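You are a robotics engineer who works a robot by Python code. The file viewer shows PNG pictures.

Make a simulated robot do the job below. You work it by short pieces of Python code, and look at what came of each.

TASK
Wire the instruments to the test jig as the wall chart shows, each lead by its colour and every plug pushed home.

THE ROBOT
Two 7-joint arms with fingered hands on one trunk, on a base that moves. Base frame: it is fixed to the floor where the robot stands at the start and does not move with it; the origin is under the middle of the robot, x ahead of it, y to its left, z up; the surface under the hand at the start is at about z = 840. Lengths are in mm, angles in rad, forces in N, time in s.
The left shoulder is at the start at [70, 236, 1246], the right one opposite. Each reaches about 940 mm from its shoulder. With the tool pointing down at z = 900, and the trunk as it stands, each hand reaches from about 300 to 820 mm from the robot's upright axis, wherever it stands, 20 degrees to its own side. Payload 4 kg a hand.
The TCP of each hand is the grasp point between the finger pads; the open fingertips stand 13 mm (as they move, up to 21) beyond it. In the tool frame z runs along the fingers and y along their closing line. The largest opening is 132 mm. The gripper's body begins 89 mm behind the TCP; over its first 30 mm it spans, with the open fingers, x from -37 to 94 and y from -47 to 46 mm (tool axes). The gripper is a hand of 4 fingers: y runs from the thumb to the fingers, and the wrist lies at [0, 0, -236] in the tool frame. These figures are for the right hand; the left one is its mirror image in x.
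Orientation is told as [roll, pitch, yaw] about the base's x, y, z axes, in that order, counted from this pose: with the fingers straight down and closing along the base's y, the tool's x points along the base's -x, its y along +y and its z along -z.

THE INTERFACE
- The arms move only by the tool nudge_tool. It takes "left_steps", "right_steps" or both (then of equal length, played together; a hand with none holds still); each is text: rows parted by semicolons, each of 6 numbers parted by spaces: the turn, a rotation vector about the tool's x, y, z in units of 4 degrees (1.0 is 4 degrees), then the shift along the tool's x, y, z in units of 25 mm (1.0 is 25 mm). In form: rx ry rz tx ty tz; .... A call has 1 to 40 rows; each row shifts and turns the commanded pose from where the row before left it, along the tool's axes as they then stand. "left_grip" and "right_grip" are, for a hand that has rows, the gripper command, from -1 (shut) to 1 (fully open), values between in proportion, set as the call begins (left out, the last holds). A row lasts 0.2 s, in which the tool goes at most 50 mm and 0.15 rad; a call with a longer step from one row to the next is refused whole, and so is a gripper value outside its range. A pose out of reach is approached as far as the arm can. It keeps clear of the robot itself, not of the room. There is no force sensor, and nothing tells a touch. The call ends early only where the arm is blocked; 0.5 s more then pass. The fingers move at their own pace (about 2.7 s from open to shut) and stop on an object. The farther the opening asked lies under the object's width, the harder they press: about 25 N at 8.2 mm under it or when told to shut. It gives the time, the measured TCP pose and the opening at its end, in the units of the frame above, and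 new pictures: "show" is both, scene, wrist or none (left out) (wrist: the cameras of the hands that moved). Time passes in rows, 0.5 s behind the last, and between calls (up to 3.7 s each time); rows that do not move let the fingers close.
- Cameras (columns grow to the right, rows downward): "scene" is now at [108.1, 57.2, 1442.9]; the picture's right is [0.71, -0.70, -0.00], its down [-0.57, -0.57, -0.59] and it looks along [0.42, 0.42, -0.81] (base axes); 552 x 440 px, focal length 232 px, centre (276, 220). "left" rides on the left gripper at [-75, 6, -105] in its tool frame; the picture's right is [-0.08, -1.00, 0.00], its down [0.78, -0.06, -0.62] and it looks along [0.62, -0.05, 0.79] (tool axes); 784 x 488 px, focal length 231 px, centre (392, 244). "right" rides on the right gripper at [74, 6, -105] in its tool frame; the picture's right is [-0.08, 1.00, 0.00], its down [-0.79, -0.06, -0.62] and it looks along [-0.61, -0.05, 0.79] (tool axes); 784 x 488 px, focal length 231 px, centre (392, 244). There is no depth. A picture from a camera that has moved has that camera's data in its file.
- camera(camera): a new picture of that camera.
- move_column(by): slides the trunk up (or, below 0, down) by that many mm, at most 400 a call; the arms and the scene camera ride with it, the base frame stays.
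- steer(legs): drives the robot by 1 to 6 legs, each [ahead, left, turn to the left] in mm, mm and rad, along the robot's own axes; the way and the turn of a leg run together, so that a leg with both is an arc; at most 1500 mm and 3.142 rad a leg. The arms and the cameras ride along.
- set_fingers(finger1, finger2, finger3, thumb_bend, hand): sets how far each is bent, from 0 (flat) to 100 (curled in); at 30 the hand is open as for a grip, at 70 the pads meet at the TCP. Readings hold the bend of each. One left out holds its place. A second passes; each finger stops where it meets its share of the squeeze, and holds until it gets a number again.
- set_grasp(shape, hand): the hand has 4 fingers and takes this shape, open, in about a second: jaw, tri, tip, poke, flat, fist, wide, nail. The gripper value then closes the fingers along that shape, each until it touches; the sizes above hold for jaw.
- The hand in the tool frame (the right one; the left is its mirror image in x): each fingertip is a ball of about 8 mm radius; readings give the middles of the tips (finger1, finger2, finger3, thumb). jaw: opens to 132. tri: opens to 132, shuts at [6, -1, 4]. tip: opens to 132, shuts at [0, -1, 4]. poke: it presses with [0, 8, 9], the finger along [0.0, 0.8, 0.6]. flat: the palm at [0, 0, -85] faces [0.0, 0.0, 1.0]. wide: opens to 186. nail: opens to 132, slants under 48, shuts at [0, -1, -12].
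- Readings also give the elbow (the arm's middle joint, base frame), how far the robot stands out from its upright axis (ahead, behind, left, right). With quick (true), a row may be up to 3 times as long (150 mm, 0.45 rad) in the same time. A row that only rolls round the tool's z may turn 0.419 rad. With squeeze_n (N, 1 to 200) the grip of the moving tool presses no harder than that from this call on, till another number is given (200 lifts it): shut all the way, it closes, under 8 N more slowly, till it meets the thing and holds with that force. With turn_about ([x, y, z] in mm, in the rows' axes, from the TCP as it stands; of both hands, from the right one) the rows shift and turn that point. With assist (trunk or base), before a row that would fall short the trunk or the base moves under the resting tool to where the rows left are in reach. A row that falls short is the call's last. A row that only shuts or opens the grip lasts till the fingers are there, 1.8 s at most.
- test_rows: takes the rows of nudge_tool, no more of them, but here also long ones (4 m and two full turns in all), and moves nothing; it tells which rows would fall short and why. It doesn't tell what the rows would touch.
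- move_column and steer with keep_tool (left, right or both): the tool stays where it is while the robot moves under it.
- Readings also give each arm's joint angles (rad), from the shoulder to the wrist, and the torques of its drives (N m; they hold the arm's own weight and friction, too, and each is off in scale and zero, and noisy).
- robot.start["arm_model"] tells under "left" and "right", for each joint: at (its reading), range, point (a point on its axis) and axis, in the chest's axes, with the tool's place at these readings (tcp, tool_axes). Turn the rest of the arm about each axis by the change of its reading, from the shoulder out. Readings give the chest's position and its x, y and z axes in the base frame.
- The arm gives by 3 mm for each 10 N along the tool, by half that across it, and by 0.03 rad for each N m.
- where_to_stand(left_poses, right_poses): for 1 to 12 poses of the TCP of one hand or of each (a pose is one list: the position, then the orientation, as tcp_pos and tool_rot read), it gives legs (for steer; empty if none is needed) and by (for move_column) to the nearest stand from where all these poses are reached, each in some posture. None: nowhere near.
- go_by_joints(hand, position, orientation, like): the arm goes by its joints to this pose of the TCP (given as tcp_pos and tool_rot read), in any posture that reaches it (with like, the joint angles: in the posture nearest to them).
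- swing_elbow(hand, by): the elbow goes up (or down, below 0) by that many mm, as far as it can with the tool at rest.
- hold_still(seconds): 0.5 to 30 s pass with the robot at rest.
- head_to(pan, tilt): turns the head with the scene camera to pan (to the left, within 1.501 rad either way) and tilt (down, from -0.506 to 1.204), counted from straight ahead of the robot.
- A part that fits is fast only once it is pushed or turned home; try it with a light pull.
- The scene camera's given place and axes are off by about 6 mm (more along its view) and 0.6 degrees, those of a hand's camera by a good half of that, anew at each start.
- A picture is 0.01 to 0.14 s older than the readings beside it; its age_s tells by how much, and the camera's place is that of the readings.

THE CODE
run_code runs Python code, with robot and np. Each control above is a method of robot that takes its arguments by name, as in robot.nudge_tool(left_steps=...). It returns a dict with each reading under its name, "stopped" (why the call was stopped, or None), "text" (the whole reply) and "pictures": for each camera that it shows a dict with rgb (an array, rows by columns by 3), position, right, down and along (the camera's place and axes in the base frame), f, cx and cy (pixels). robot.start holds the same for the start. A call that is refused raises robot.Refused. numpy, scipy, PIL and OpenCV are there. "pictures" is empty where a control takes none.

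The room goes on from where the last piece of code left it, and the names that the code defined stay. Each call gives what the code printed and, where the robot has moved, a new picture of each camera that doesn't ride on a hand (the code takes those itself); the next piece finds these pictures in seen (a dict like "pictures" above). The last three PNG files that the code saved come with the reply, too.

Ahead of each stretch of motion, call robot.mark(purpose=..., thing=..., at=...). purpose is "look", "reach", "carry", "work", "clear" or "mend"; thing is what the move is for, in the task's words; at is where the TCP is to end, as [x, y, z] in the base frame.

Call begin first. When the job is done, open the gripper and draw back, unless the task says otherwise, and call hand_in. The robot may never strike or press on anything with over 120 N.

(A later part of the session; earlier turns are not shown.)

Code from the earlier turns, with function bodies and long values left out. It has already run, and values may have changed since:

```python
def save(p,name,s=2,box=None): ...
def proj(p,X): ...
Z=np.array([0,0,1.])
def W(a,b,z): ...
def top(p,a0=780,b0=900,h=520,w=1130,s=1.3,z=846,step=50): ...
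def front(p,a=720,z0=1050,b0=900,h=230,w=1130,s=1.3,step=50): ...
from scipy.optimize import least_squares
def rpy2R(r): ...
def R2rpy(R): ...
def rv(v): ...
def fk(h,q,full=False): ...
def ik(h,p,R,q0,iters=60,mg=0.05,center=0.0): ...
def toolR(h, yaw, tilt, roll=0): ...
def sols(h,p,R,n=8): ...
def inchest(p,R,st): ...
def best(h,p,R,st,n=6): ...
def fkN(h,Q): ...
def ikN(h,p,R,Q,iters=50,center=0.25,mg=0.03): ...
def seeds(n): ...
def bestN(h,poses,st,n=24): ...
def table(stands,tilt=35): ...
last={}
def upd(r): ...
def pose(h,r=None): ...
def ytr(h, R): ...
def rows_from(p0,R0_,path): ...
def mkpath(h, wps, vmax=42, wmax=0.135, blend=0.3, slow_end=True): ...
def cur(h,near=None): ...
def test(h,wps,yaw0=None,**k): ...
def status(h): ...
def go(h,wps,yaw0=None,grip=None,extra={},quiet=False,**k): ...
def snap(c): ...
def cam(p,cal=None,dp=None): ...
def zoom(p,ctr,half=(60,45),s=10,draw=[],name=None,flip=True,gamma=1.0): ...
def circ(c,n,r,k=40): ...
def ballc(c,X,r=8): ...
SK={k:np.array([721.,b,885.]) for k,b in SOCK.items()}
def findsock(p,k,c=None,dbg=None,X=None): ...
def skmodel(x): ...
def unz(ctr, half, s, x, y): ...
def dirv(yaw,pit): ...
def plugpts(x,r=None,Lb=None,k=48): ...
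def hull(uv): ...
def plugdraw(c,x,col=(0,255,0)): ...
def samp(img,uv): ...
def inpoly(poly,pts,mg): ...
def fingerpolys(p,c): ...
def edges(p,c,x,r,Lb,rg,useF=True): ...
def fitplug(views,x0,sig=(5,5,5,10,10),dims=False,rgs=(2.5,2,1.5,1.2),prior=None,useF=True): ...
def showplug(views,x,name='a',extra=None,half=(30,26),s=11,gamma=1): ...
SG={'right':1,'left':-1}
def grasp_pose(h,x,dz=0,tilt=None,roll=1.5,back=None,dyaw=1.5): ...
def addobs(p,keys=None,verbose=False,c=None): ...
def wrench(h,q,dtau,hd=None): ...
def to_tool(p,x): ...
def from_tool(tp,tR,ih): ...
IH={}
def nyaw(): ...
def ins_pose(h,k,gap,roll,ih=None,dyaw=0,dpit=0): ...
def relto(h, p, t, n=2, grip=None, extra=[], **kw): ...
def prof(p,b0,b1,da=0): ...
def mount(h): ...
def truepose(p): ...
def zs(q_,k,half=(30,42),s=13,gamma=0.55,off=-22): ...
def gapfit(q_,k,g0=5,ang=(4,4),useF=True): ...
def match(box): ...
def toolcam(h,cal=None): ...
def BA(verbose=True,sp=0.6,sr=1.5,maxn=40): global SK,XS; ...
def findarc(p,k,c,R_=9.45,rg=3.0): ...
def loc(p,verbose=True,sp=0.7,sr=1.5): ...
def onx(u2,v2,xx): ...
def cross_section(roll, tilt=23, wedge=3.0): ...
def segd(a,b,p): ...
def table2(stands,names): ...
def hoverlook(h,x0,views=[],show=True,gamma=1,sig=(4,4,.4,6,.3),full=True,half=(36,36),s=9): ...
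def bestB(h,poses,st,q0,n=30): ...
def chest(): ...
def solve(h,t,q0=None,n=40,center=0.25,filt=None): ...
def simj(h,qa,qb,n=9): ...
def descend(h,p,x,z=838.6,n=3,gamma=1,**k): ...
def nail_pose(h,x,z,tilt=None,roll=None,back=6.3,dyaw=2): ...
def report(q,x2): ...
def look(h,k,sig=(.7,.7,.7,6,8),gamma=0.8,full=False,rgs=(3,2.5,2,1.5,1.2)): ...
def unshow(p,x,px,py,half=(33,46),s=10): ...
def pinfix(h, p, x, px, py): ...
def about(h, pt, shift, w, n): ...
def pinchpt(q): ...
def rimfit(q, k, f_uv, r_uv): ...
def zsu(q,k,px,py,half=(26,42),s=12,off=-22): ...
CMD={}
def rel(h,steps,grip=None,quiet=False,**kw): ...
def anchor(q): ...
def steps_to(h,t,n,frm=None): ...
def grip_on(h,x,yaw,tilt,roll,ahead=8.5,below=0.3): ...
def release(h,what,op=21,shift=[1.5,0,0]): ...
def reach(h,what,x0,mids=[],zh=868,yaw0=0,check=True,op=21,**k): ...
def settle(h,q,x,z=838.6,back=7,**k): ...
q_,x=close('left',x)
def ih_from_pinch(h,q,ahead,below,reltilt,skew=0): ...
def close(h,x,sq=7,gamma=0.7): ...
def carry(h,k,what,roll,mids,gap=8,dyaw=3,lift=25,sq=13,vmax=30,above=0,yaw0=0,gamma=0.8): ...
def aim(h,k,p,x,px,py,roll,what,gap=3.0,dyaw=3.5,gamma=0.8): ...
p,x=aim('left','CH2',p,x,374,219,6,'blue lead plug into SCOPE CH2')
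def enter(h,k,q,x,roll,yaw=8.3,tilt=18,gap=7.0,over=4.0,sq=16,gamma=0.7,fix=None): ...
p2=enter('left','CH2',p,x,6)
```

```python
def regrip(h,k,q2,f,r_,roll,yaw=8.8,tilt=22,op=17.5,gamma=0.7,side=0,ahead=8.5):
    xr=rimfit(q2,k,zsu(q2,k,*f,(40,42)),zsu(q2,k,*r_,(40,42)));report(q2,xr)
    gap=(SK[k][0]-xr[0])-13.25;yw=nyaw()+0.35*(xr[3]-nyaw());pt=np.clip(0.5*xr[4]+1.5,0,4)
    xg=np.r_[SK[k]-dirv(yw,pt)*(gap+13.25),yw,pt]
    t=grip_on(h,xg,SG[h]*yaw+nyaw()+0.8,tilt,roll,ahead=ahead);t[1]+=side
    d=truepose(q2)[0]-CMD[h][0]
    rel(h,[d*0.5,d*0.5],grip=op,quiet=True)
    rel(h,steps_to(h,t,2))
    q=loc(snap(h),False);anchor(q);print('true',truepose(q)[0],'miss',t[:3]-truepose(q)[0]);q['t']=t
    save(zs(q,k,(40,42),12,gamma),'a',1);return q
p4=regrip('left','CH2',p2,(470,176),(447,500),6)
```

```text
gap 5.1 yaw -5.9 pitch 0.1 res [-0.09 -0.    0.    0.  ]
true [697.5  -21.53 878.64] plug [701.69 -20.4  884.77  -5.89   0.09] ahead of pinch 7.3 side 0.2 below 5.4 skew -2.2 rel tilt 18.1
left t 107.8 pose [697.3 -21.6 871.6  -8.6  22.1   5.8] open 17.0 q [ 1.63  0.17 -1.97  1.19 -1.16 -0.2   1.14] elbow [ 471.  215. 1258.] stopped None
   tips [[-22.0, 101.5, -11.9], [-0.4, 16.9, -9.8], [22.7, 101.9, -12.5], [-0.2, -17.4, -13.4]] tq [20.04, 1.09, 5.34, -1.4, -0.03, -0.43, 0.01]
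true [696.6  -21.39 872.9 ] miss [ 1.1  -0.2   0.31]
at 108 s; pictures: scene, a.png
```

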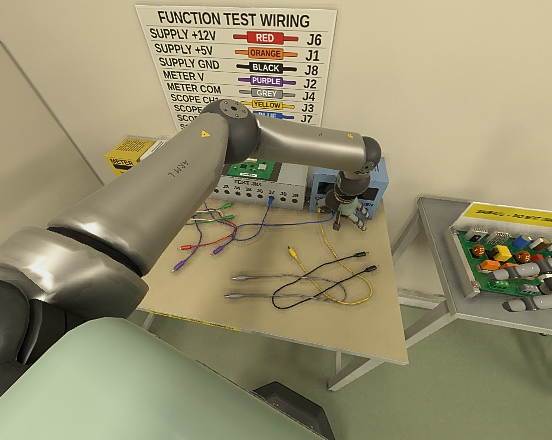

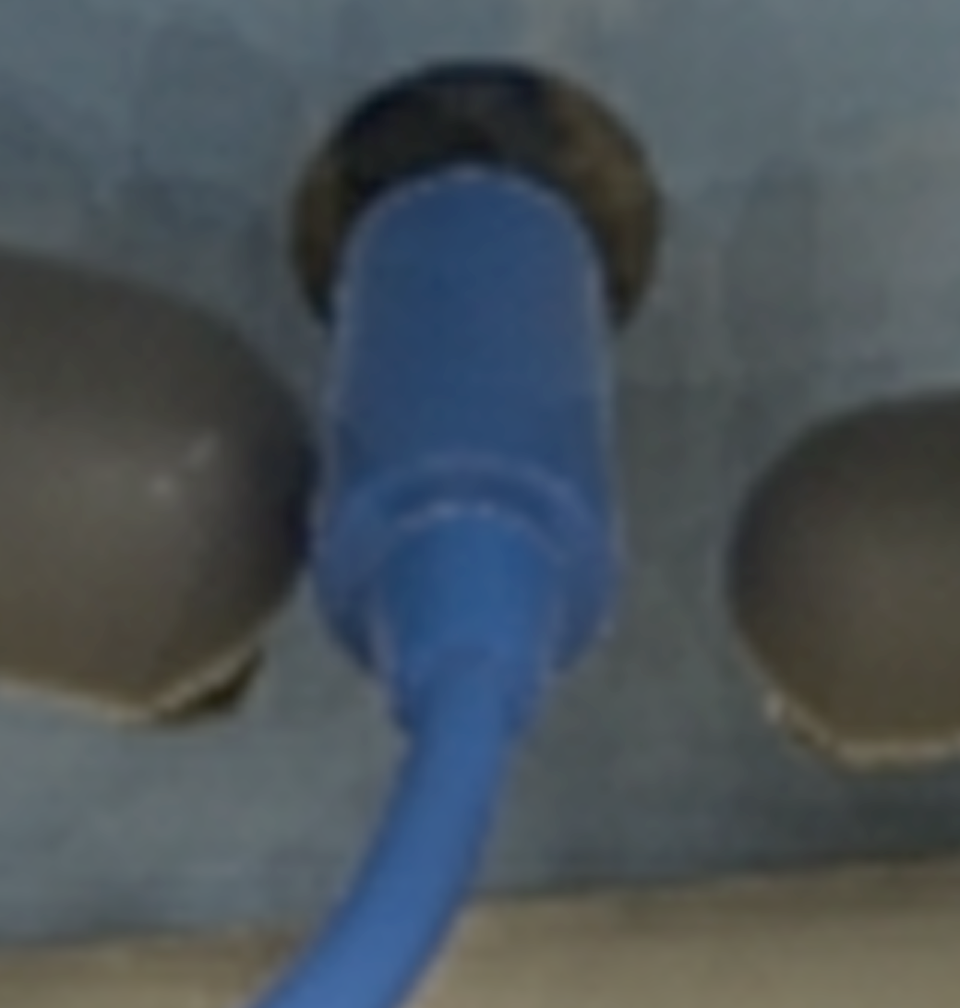

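```python
def home(h,k,q,f,r_,over=11,sag=2.0,gamma=0.7,ahead=8.3,pull=5.0):
    xr=rimfit(q,k,zsu(q,k,*f,(40,42)),zsu(q,k,*r_,(40,42)));report(q,xr)
    gap=SK[k][0]-xr[0]-13.25;yw=nyaw()+0.3*(xr[3]-nyaw());o=q['t'][3:]
    t=grip_on(h,np.r_[SK[k]-dirv(yw,xr[4])*(gap+13.25),yw,xr[4]],*o,ahead=ahead,below=0.6);d=t[:3]-CMD[h][0];print('fix',d)
    if np.abs(d).max()>1.0: rel(h,[d],quiet=True)
    rel(h,[[0,0,0]],grip=0,squeeze_n=40,quiet=True)
    th=grip_on(h,np.r_[SK[k]-dirv(nyaw(),0)*(-1.8+13.25),nyaw(),0],*o,ahead=ahead,below=0.6);print('home at',th[:3]);th[:3]+=[over,0,sag]
    rel(h,steps_to(h,th,6))
    q6=loc(snap(h),False);tp=truepose(q6)[0];print(tp,last[h+'_bend'])
    q8=q6
    if pull:
        rel(h,steps_to(h,np.r_[tp+[-pull,0,0.3],o],3))
        q8=loc(snap(h),False);print(truepose(q8)[0])
    save(np.hstack([zs(q_,k,(26,42),12,gamma) for q_ in (q6,q8)]),'a',1);return q6,q8
p6,p8=home('left','CH2',p4,(472,166),(465,462))
```

```text
gap 5.0 yaw -5.3 pitch 3.0 res [-0.13 -0.    0.    0.  ]
true [696.6  -21.39 872.9 ] plug [701.84 -20.62 883.85  -5.27   3.01] ahead of pinch 9.9 side -2.5 below 0.4 skew -3.7 rel tilt 19.3
fix [ 1.47 -0.42 -0.05]
home at [704.69 -22.52 874.23]
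left t 112.0 pose [702.4 -21.3 873.1  -9.2  21.4   6.1] open 7.5 q [ 1.62  0.15 -1.98  1.13 -1.15 -0.17  1.09] elbow [ 471.  209. 1252.] stopped None
   tips [[-23.3, 78.2, 2.4], [-0.2, 11.4, -11.3], [22.9, 79.2, 4.5], [0.1, -13.0, -14.8]] tq [35.85, 3.58, 7.7, -10.54, 3.66, -7.81, -0.12]
[702.58 -21.13 873.1 ] [26.0, 74.0, 25.0, 91.0]
left t 113.2 pose [701.2 -20.5 872.9  -9.   22.2   5.9] open 6.0 q [ 1.63  0.18 -1.96  1.19 -1.16 -0.2   1.13] elbow [ 470.  218. 1253.] stopped None
   tips [[-23.3, 78.2, 2.4], [0.7, 9.6, -11.2], [22.9, 79.2, 4.5], [0.1, -13.6, -13.9]] tq [22.59, -0.39, 6.59, -0.94, -0.44, 0.18, -0.07]
[700.31 -19.96 872.71]
at 113 s; pictures: scene, a.png
```

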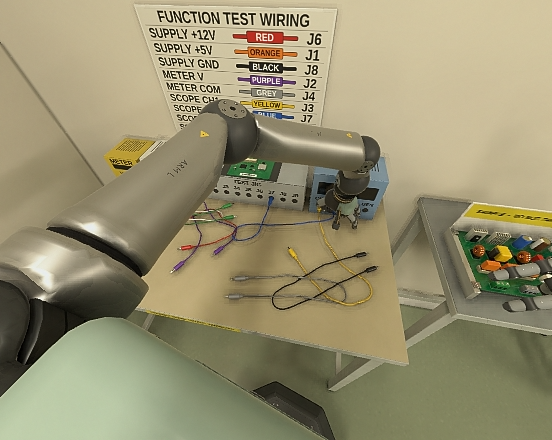

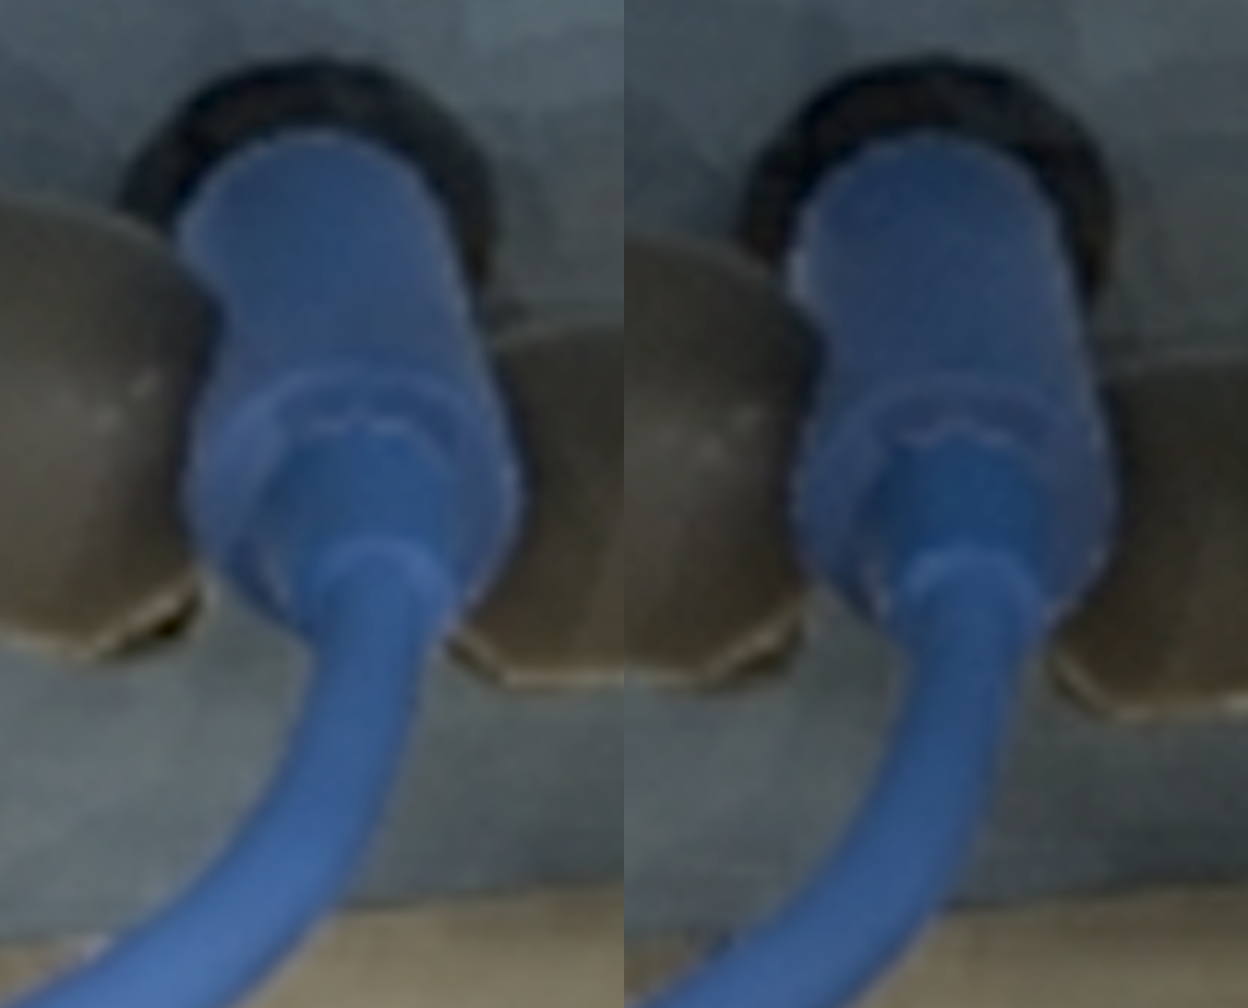

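```python
h='left';k='CH2'
q=loc(snap(h));status(h);print(truepose(q)[0],CMD[h][0],last[h+'_bend'])
tp,tR=truepose(q)
for i,t in enumerate(q['tips']): print(i,tp+tR@t)
save(q['rgb'][::-1,::-1],'b',1.7)
save(zs(q,k,(40,42),12,0.7),'a',1)
s=snap('scene');save(s,'c',2)
```

```text
loc [-0.96  0.76 -0.27  0.44 -0.04  0.42] {'J7*': [0.2, 0.0], 'J8': [-0.1, -0.1], 'J9': [0.1, 0.1], 'CH2*': [-0.0, -0.1], 'TRIG*': [-0.0, -0.1]}
left t 113.2 pose [701.2 -20.5 872.9  -9.   22.2   5.9] open 6.0 q [ 1.63  0.18 -1.96  1.19 -1.16 -0.2   1.13] elbow [ 470.  218. 1253.] stopped None
   tips [[-23.3, 78.2, 2.4], [0.7, 9.6, -11.2], [22.9, 79.2, 4.5], [0.1, -13.6, -13.9]] tq [22.59, -0.39, 6.59, -0.94, -0.44, 0.18, -0.07]
[700.31 -19.96 872.71] [697.58 -21.13 873.4 ] [26.0, 74.0, 25.0, 91.0]
0 [667.98 -92.44 853.62]
1 [695.11 -29.92 882.29]
2 [ 710.61 -101.8   868.96]
3 [697.11  -7.12 886.96]
at 113 s; pictures: b.png, a.png, c.png
```

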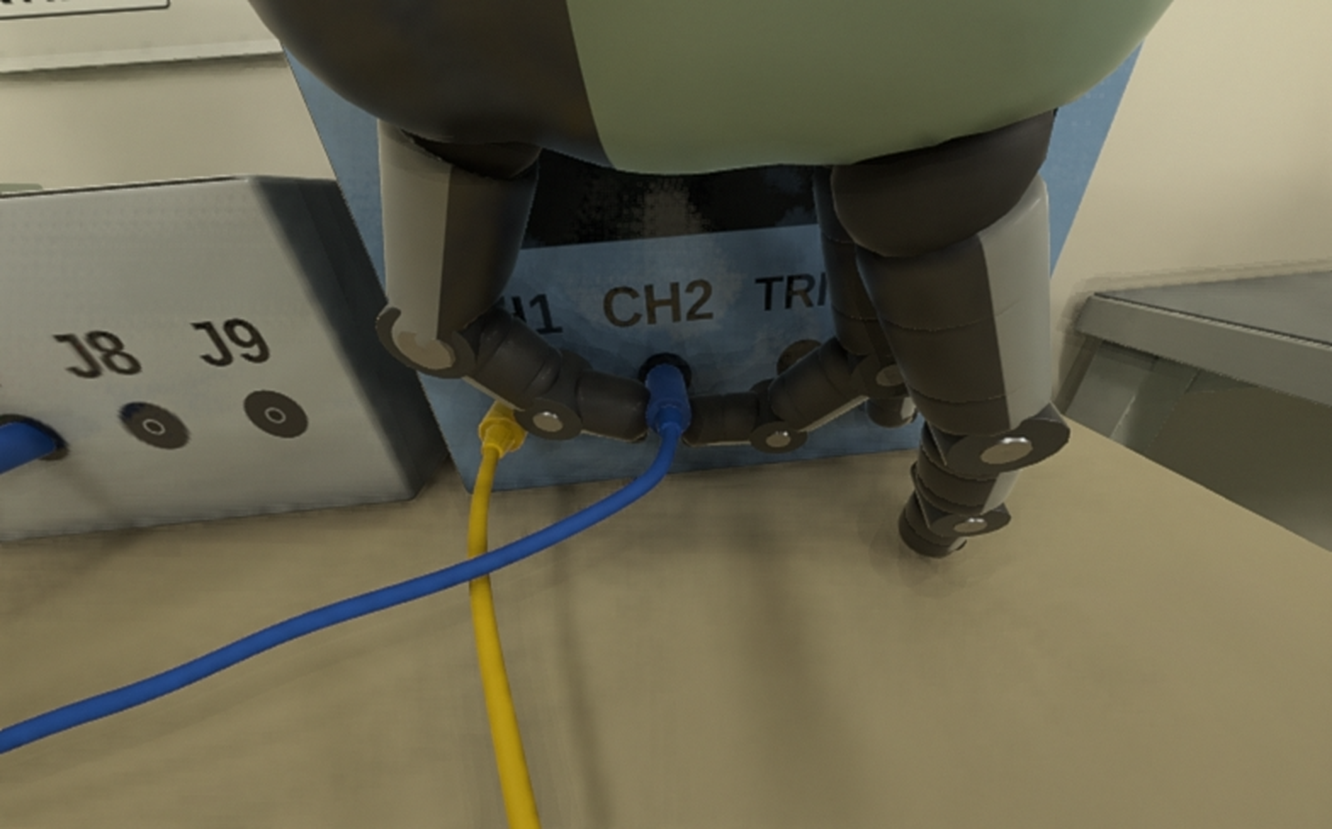

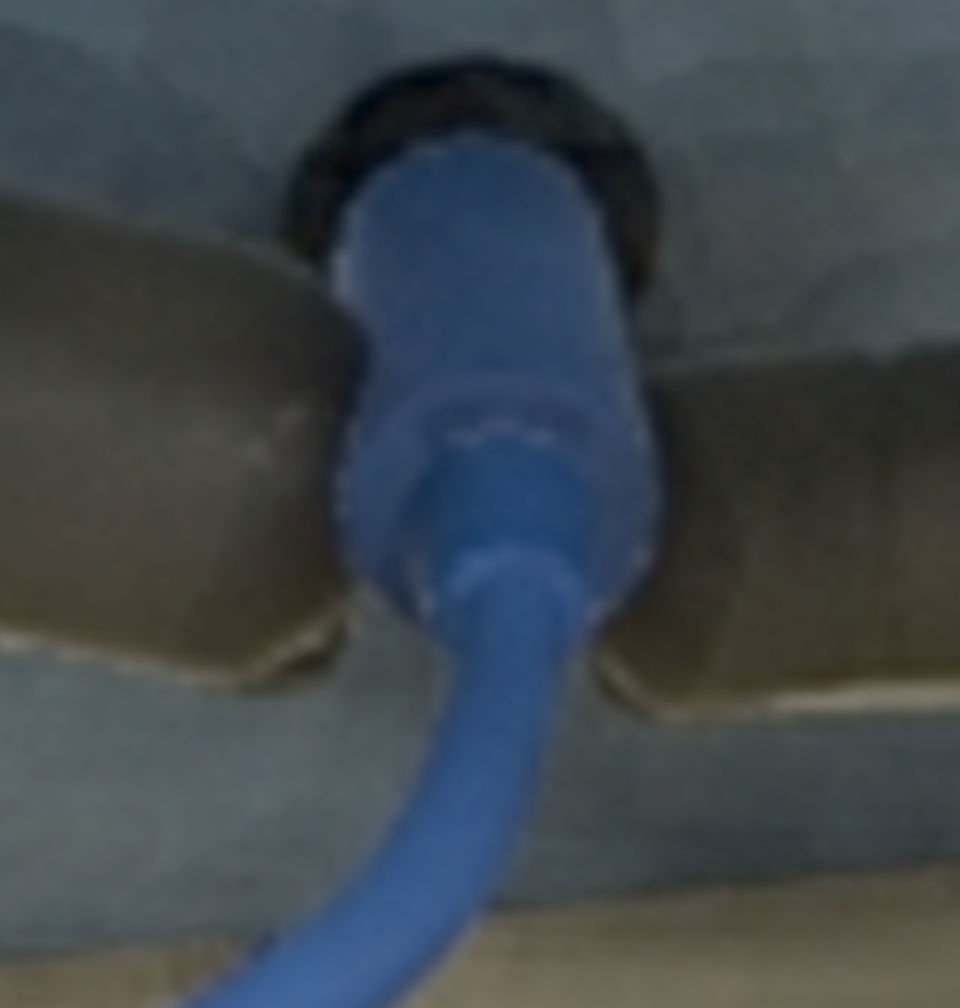

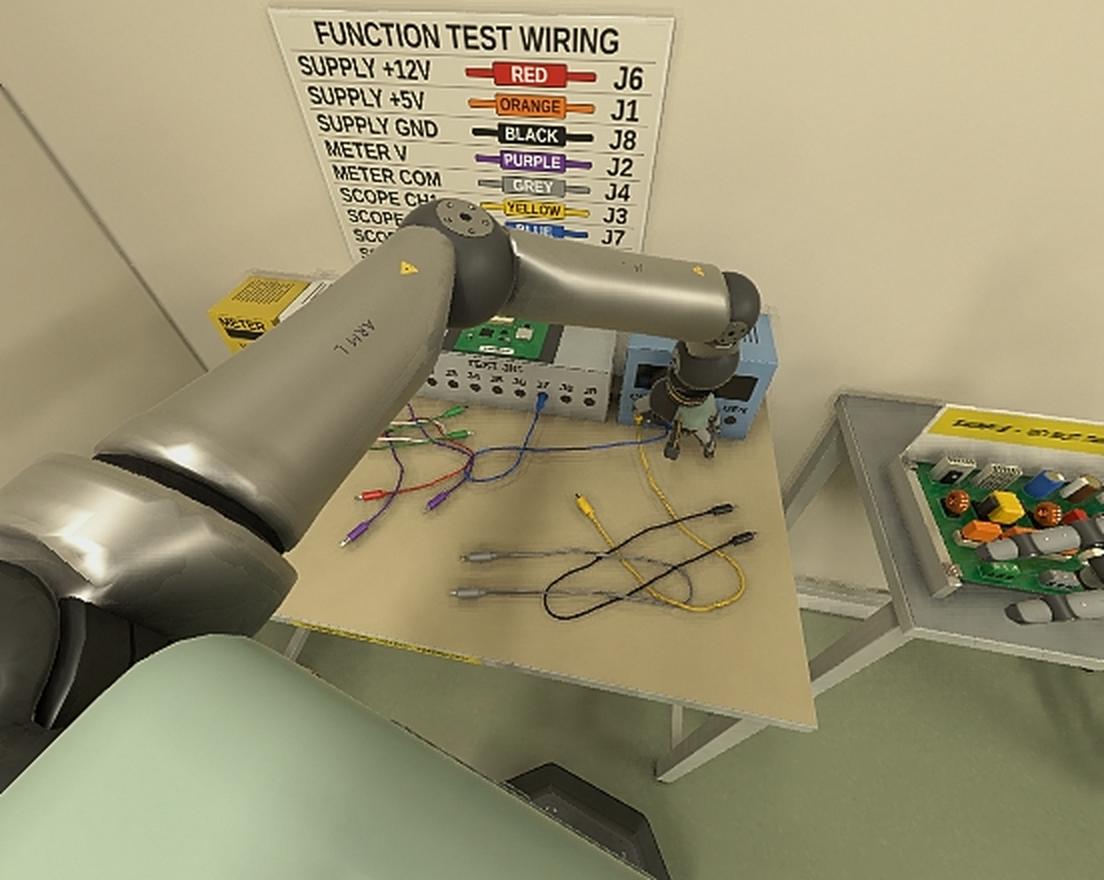

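```python
robot.mark(purpose='work',thing='blue plug into SCOPE CH2',at=W(705,-20,873).tolist())
upd(robot.set_fingers(finger3=0,hand='left'))
q=loc(snap(h),False);tp,tR=truepose(q);print(tp,last[h+'_bend'],last[h+'_opening'])
for i,t in enumerate(q['tips']): print(i,t,tp+tR@t)
```

```text
[700.09 -19.81 872.94] [26.0, 74.0, 0.0, 91.0] 79.8
0 [-23.3  78.2   2.4] [667.75 -92.3  853.87]
1 [  0.7   9.6 -11.2] [694.91 -29.78 882.52]
2 [ 23.2 102.5 -13.2] [ 700.22 -125.24  883.14]
3 [  0.1 -13.6 -13.9] [696.91  -6.98 887.2 ]
at 114 s; pictures: scene
```

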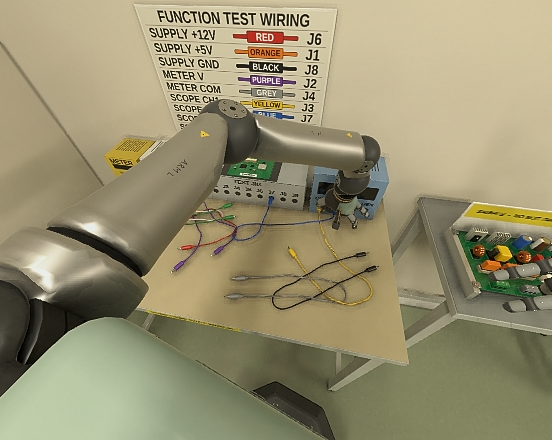

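```python
o=np.array([-8.8,22,6.])
th=np.r_[703.8+11,CMD[h][0][1]+0.6,873.9,o]
rel(h,steps_to(h,th,5))
q6=loc(snap(h),False);tp=truepose(q6)[0];print(tp,last[h+'_bend'])
save(zs(q6,k,(26,42),12,0.7),'a',1)
```

```text
left t 115.5 pose [707.9 -19.2 872.1  -9.3  21.8   6.2] open 79.7 q [ 1.62  0.16 -1.97  1.13 -1.15 -0.18  1.08] elbow [ 468.  212. 1252.] stopped None
   tips [[-23.3, 78.2, 2.4], [-0.5, 11.4, -11.5], [23.2, 102.5, -13.2], [0.6, -11.8, -15.3]] tq [31.14, 4.14, 6.4, -7.56, 1.8, -5.52, 0.01]
[707.17 -19.85 871.71] [26.0, 74.0, 0.0, 92.0]
at 116 s; pictures: scene, a.png
```

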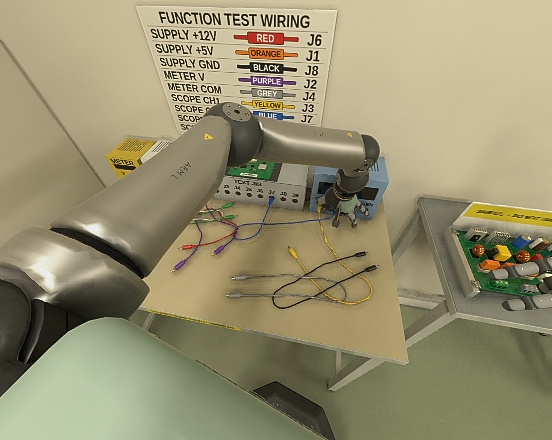

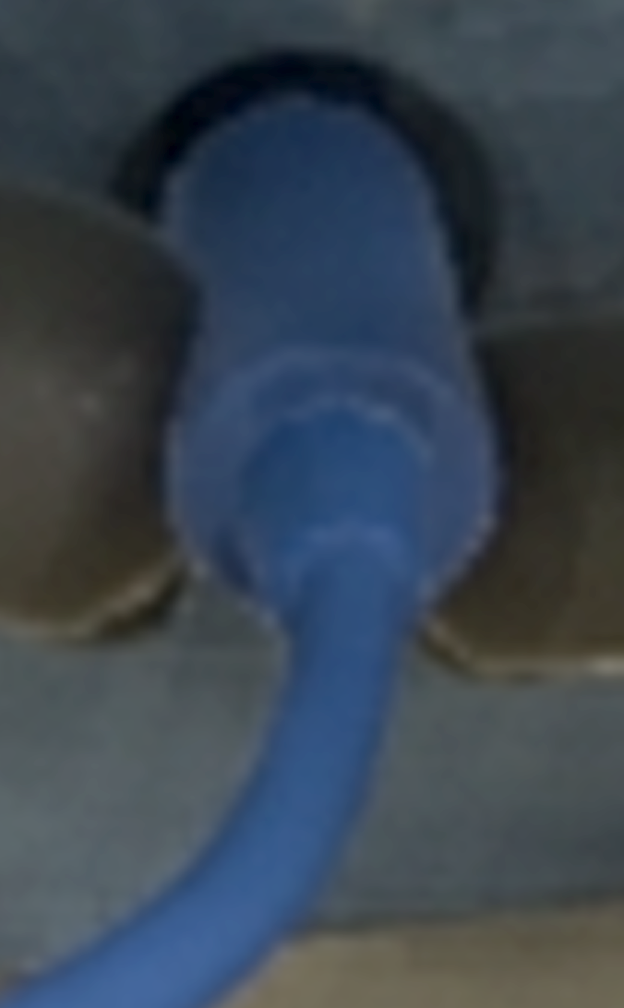

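```python
rel(h,steps_to(h,np.r_[tp+[-6,0,0.8],o],3))
q8=loc(snap(h),False);print(truepose(q8)[0])
save(np.hstack([zs(q_,k,(26,42),12,0.7) for q_ in (q6,q8)]),'a',1)
s=snap('scene');save(top(s),'b',1)
```

```text
left t 116.4 pose [705.3 -19.7 871.5  -8.8  22.2   6. ] open 79.9 q [ 1.62  0.17 -1.96  1.17 -1.16 -0.2   1.11] elbow [ 473.  218. 1255.] stopped None
   tips [[-23.3, 78.2, 2.4], [-0.5, 11.4, -11.5], [23.2, 102.5, -13.2], [0.3, -11.0, -14.5]] tq [22.87, 0.61, 6.28, -0.89, -0.62, -0.06, 0.03]
[705.34 -19.69 872.38]
at 117 s; pictures: scene, a.png, b.png
```

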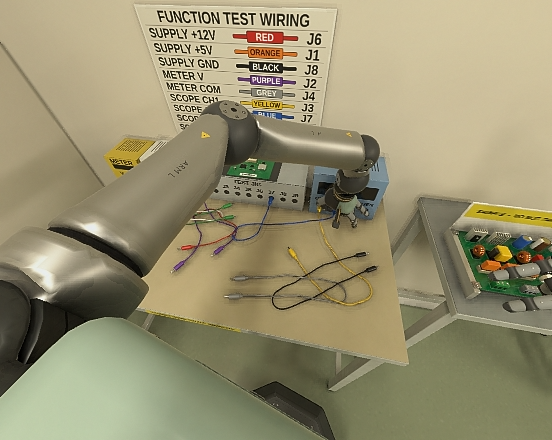

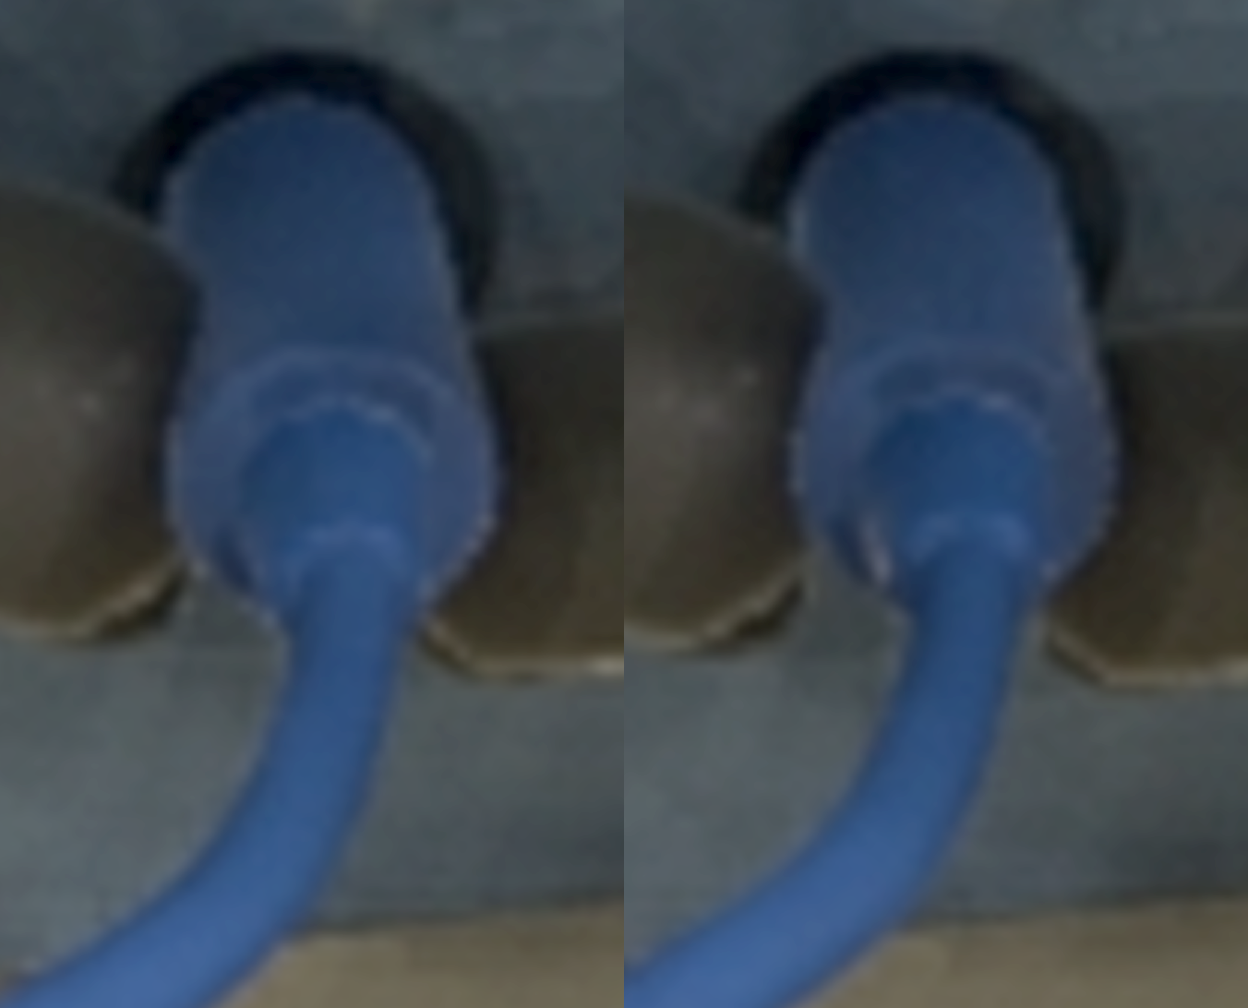

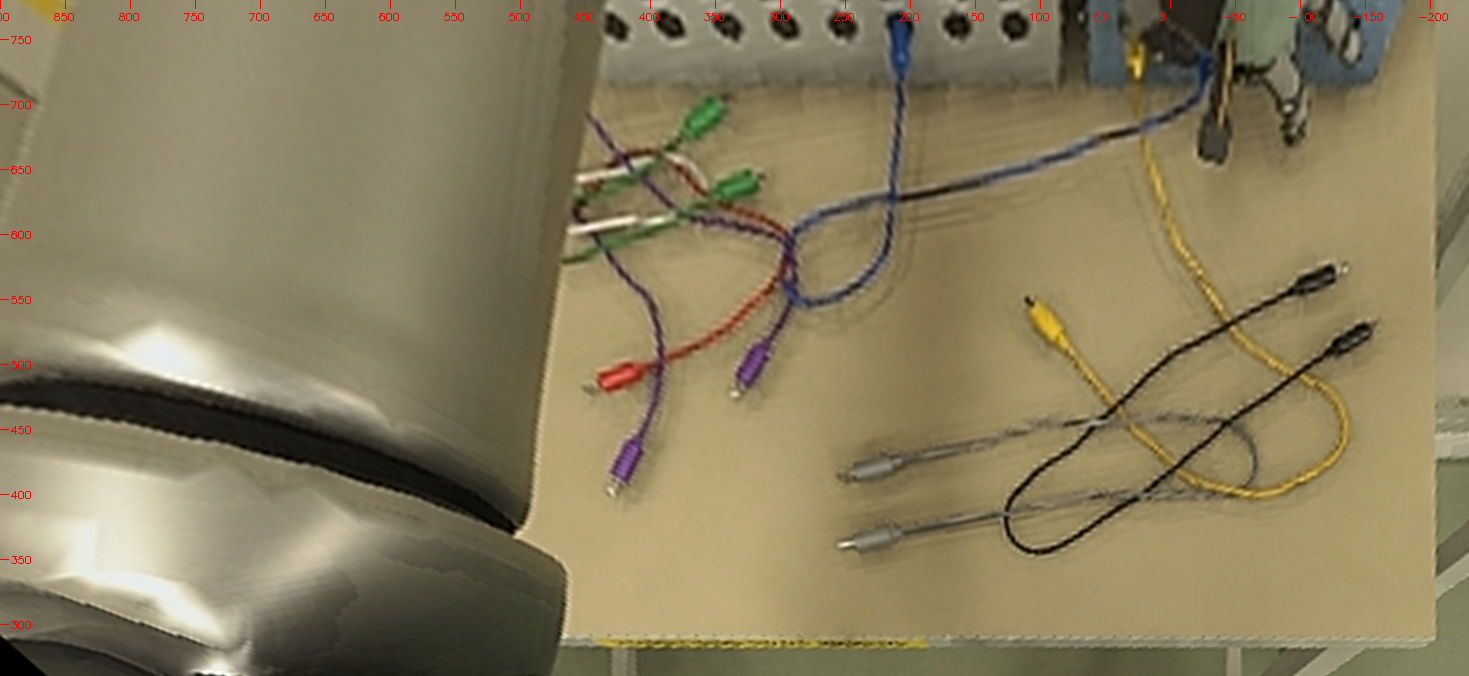

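```python
release(h,'blue plug in SCOPE CH2',op=18,shift=[3,0,0])
x0=[636,336,846.3,-69,0]
ok=reach(h,'green plug',x0,mids=[np.array([635,110,955,-30,19,0])],zh=872)
if ok:
    p,x=hoverlook(h,x0,sig=(6,6,.4,8,.3))
    s=snap('scene');save(top(s),'c',1)
```

```text
12 rows
every row is in reach
left fingertips at the last pose, as now bent (base frame): [[415.0, 495.0, 867.0], [477.0, 520.0, 883.0], [420.0, 449.0, 897.0], [499.0, 539.0, 885.0]]
left t 121.1 pose [636.7 337.2 869.9 -71.1  16.2  -3. ] open 21.7 q [ 1.82  1.14 -2.15  1.53 -1.    0.31 -0.55] elbow [ 369.  529. 1267.] stopped None
   tips [[-22.4, 102.1, -11.5], [-0.4, 18.0, -11.3], [23.2, 101.8, -11.4], [0.3, -18.7, -11.6]] tq [13.97, -2.98, 6.93, -0.69, 0.32, 0.22, 0.02]
loc [ 0.04 -0.63 -0.05 -0.73  0.03 -1.31] {'J2': [-0.0, 0.0], 'J3*': [-0.0, -0.0], 'J5': [0.1, -0.0], 'J6': [0.1, -0.1], 'J7*': [-0.0, 0.0], 'J8*': [-0.1, 0.2], 'J9': [-0.2, 0.0]}
plug [640.07 331.71 846.1  -66.79   0.03] [0.17 0.41 0.36 0.38 0.3 ] vs guess [ 4.07 -4.29 -0.2   2.21  0.03]
at 121 s; pictures: scene, a.png, b.png, c.png
```

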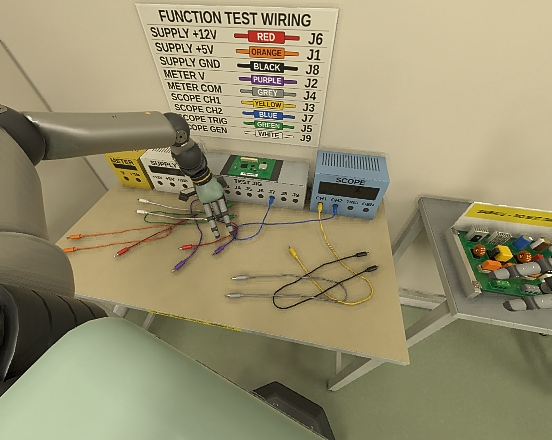

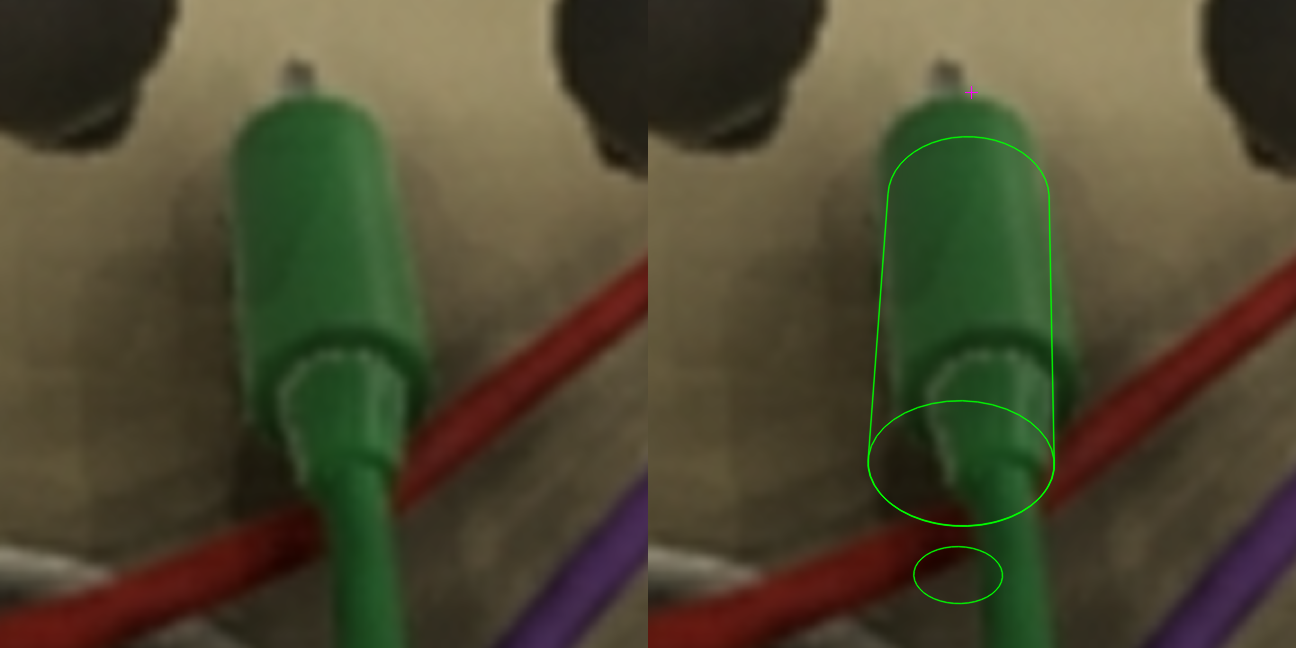

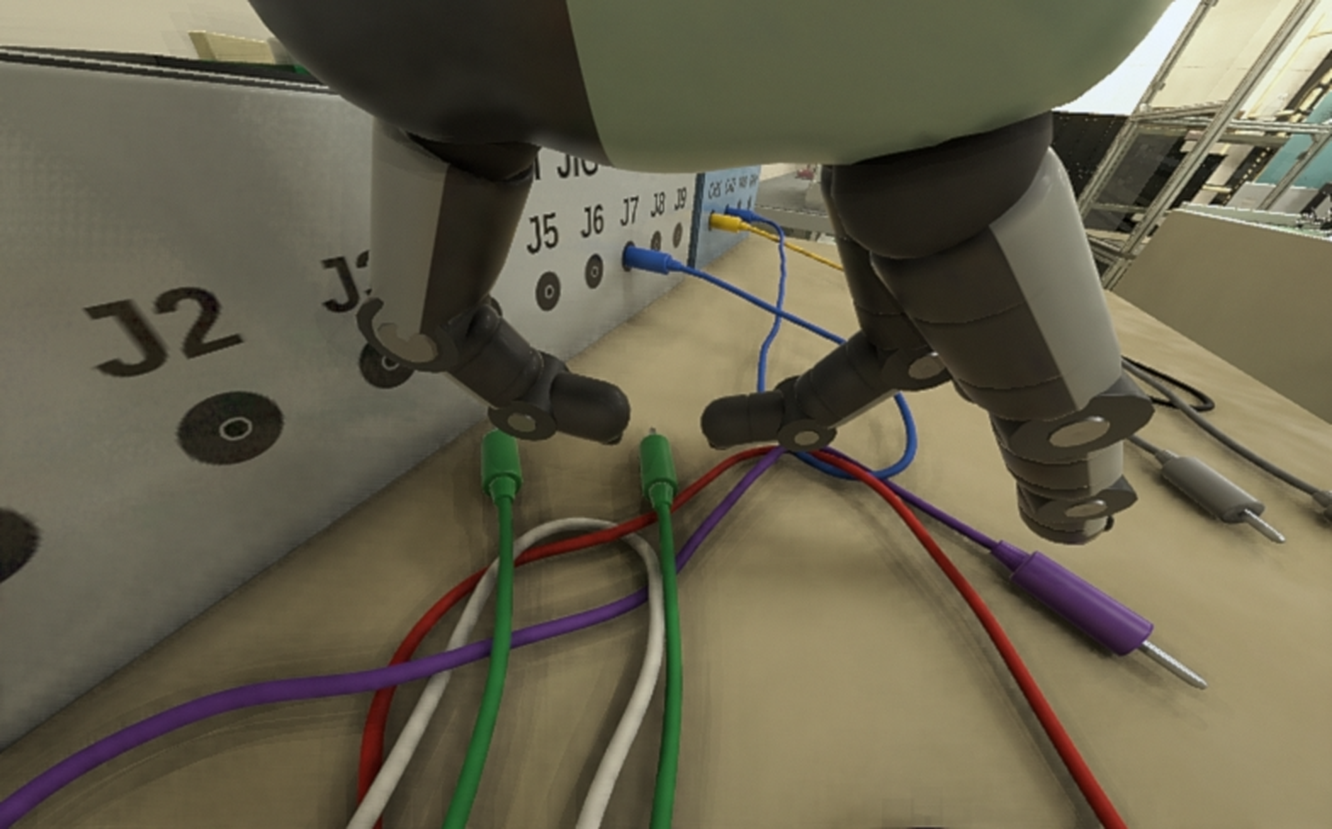

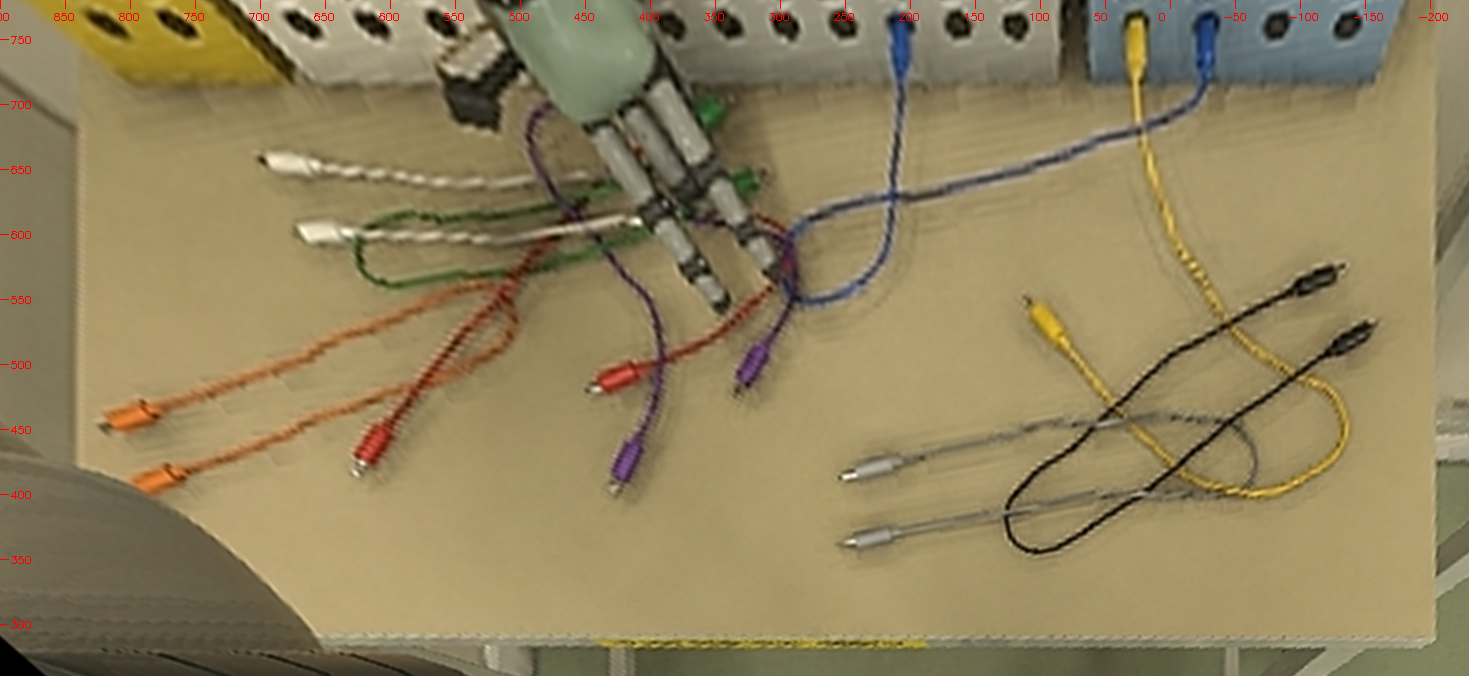

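```python
def clickfit(p,xold,tip,rear,half=(36,36),s=9,zt=845.5,zr=846.3,sig=(2,2,1.2,4,5),gamma=1,show=True):
    c=cam(p,dp=p['dp']);ctr=proj(c,np.array(xold[:3]))
    def hit(px,z):
        uv=unz(ctr,half,s,*px);d=c['R']@np.array([(uv[0]-c['cx'])/c['f'],(uv[1]-c['cy'])/c['f'],1]);return c['position']+d*(z-c['position'][2])/d[2]
    T=hit(tip,zt);R_=hit(rear,zr);d=(T-R_);print('len',np.linalg.norm(d),T,R_);d/=np.linalg.norm(d)
    yaw=np.degrees(np.arctan2(d[1],d[0]));yaw+=360*np.round((xold[3]-yaw)/360)
    x0=np.r_[R_+d*13.25,yaw,np.degrees(np.arcsin(d[2]))]
    x,sd=fitplug([p],x0,sig=sig,rgs=(2.5,2,1.5,1.2));print(x0,'->',x,sd)
    if show: showplug([p],x,'a',half=(36,36),s=9,gamma=gamma)
    return x
xold=x.copy()
x=clickfit(p,xold,(297,70),(343,390),zt=845,zr=848.5)
```

```text
len 39.35966068393984 [654.02 304.72 845.  ] [634.98 338.98 848.5 ]
[641.39 327.45 847.32 -60.94  -5.1 ] -> [642.53 326.17 847.01 -62.89 -10.53] [0.28 0.7  0.73 0.3  1.07]
at 121 s; pictures: a.png
```

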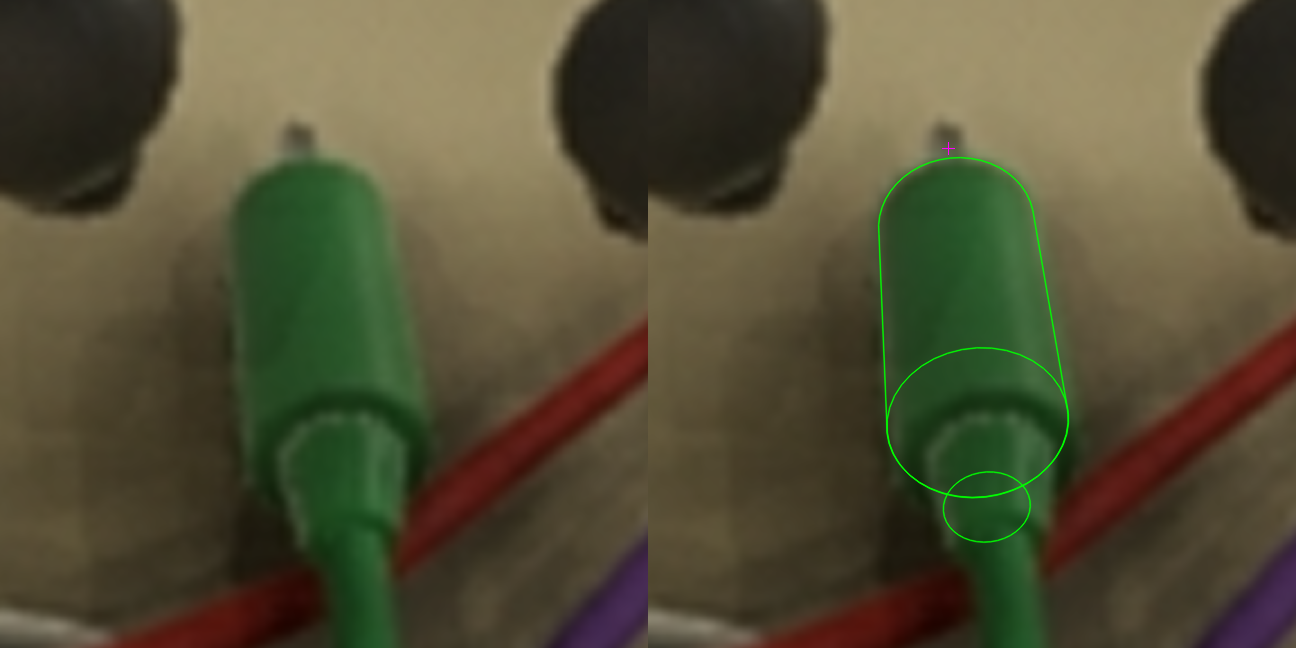

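```python
def ptfit(p,xshown,tip,ftop,rtop,sides,half=(36,36),s=9,gamma=1,x0=None,zsig=5):
    # tip: middle of the pin's round end; ftop/rtop: tops of the front and rear rims; sides: points on the two long edges
    c=cam(p,dp=p['dp']);ctr=proj(c,np.array(xshown[:3]));U=lambda px:np.array(unz(ctr,half,s,*px))
    x0=np.array(xshown if x0 is None else x0,float)
    def f(x):
        d=dirv(*x[3:]);res=[]
        if tip is not None: res+=list(proj(c,x[:3]+d*26.25)-U(tip))
        for s_,pt in ((13.25,ftop),(-13.25,rtop)):
            uv=proj(c,circ(x[:3]+d*s_,d,6.2,120));res.append(uv[:,1].max()-U(pt)[1])
        for pt in sides:
            uv=U(pt);r=c['R']@np.array([(uv[0]-c['cx'])/c['f'],(uv[1]-c['cy'])/c['f'],1]);n=np.cross(r,d);n/=np.linalg.norm(n)
            res.append((abs((x[:3]-c['position'])@n)-6.2)*c['f']/np.linalg.norm(x[:3]-c['position']))
        return np.r_[np.array(res)/0.35,(x[2]-x0[2])/zsig,(x[4]-x0[4])/10]
    sol=least_squares(f,x0);x=sol.x;print('plug',x,'sd',np.sqrt(np.diag(np.linalg.inv(sol.jac.T@sol.jac))),'res',sol.fun)
    showplug([p],x,'a',half=(36,36),s=9,gamma=gamma);return x
xs=x.copy()
x=ptfit(p,xs,(297,138),(308,158),(345,392),[(232,230),(243,440),(385,220),(427,420)])
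```

```text
plug [641.01 328.82 847.99 -61.39  -5.02] sd [0.71 1.81 1.74 0.44 0.74] res [ 0.01  0.74 -1.33  0.49 -1.03  0.41 -1.12  0.48  0.2   0.55]
at 121 s; pictures: a.png
```

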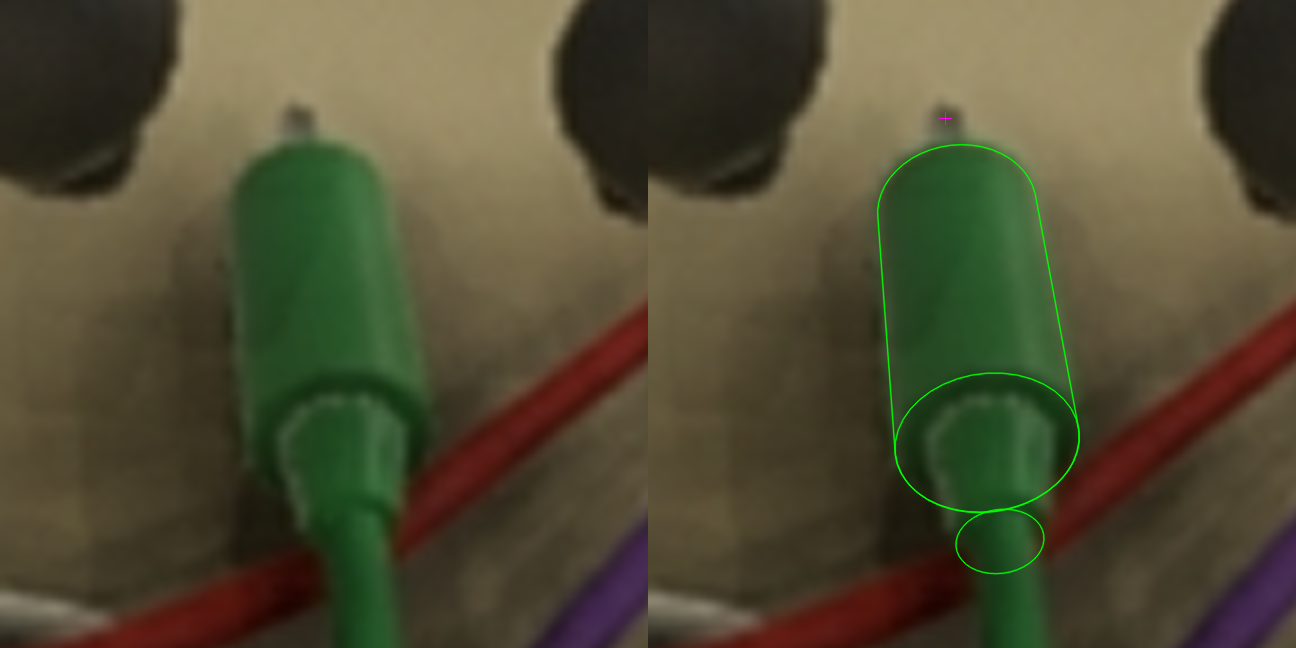

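```python
def hitz(p,uv,z):
    c=cam(p,dp=p['dp']);d=c['R']@np.array([(uv[0]-c['cx'])/c['f'],(uv[1]-c['cy'])/c['f'],1]);return c['position']+d*(z-c['position'][2])/d[2]
def unb(px,py,s=1.7): return np.array([783-(px+0.5)/s+0.5,487-(py+0.5)/s+0.5])
def inplug(x,X):
    d=dirv(x[3],0);e=X-x[:3];return np.round([e@d,e@np.cross(Z,d),X[2]],1)
for pt in [(680,502),(705,480),(735,459),(770,451),(820,455)]:
    print(pt,[inplug(x,hitz(p,unb(*pt),z)) for z in (843,847,851,856)])
print('purple')
for pt in [(690,550),(740,495),(780,455)]:
    print(pt,[inplug(x,hitz(p,unb(*pt),z)) for z in (843,847,851,856)])
zoom(p,unb(740,470),(80,50),8,name='a')
```

```text
(680, 502) [array([-12.9,  -7.7, 843. ]), array([-16.4,  -6.9, 847. ]), array([-19.9,  -6.1, 851. ]), array([-24.2,  -5. , 856. ])]
(705, 480) [array([ -2., -19., 843.]), array([ -5.9, -17.8, 847. ]), array([ -9.8, -16.5, 851. ]), array([-14.6, -15. , 856. ])]
(735, 459) [array([  9.9, -34. , 843. ]), array([  5.6, -32.2, 847. ]), array([  1.3, -30.4, 851. ]), array([ -4.1, -28.2, 856. ])]
(770, 451) [array([ 14.8, -50.9, 843. ]), array([ 10.3, -48.5, 847. ]), array([  5.8, -46.1, 851. ]), array([  0.2, -43.1, 856. ])]
(820, 455) [array([ 12. , -72.8, 843. ]), array([  7.6, -69.6, 847. ]), array([  3.2, -66.4, 851. ]), array([ -2.3, -62.5, 856. ])]
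purple
(690, 550) [array([-33.2,  -8.5, 843. ]), array([-35.9,  -7.6, 847. ]), array([-38.7,  -6.8, 851. ]), array([-42.1,  -5.7, 856. ])]
(740, 495) [array([-10.1, -31.1, 843. ]), array([-13.7, -29.4, 847. ]), array([-17.3, -27.8, 851. ]), array([-21.7, -25.7, 856. ])]
(780, 455) [array([ 12.1, -54.6, 843. ]), array([  7.8, -52.1, 847. ]), array([  3.4, -49.5, 851. ]), array([ -2.1, -46.4, 856. ])]
at 121 s; pictures: a.png
```

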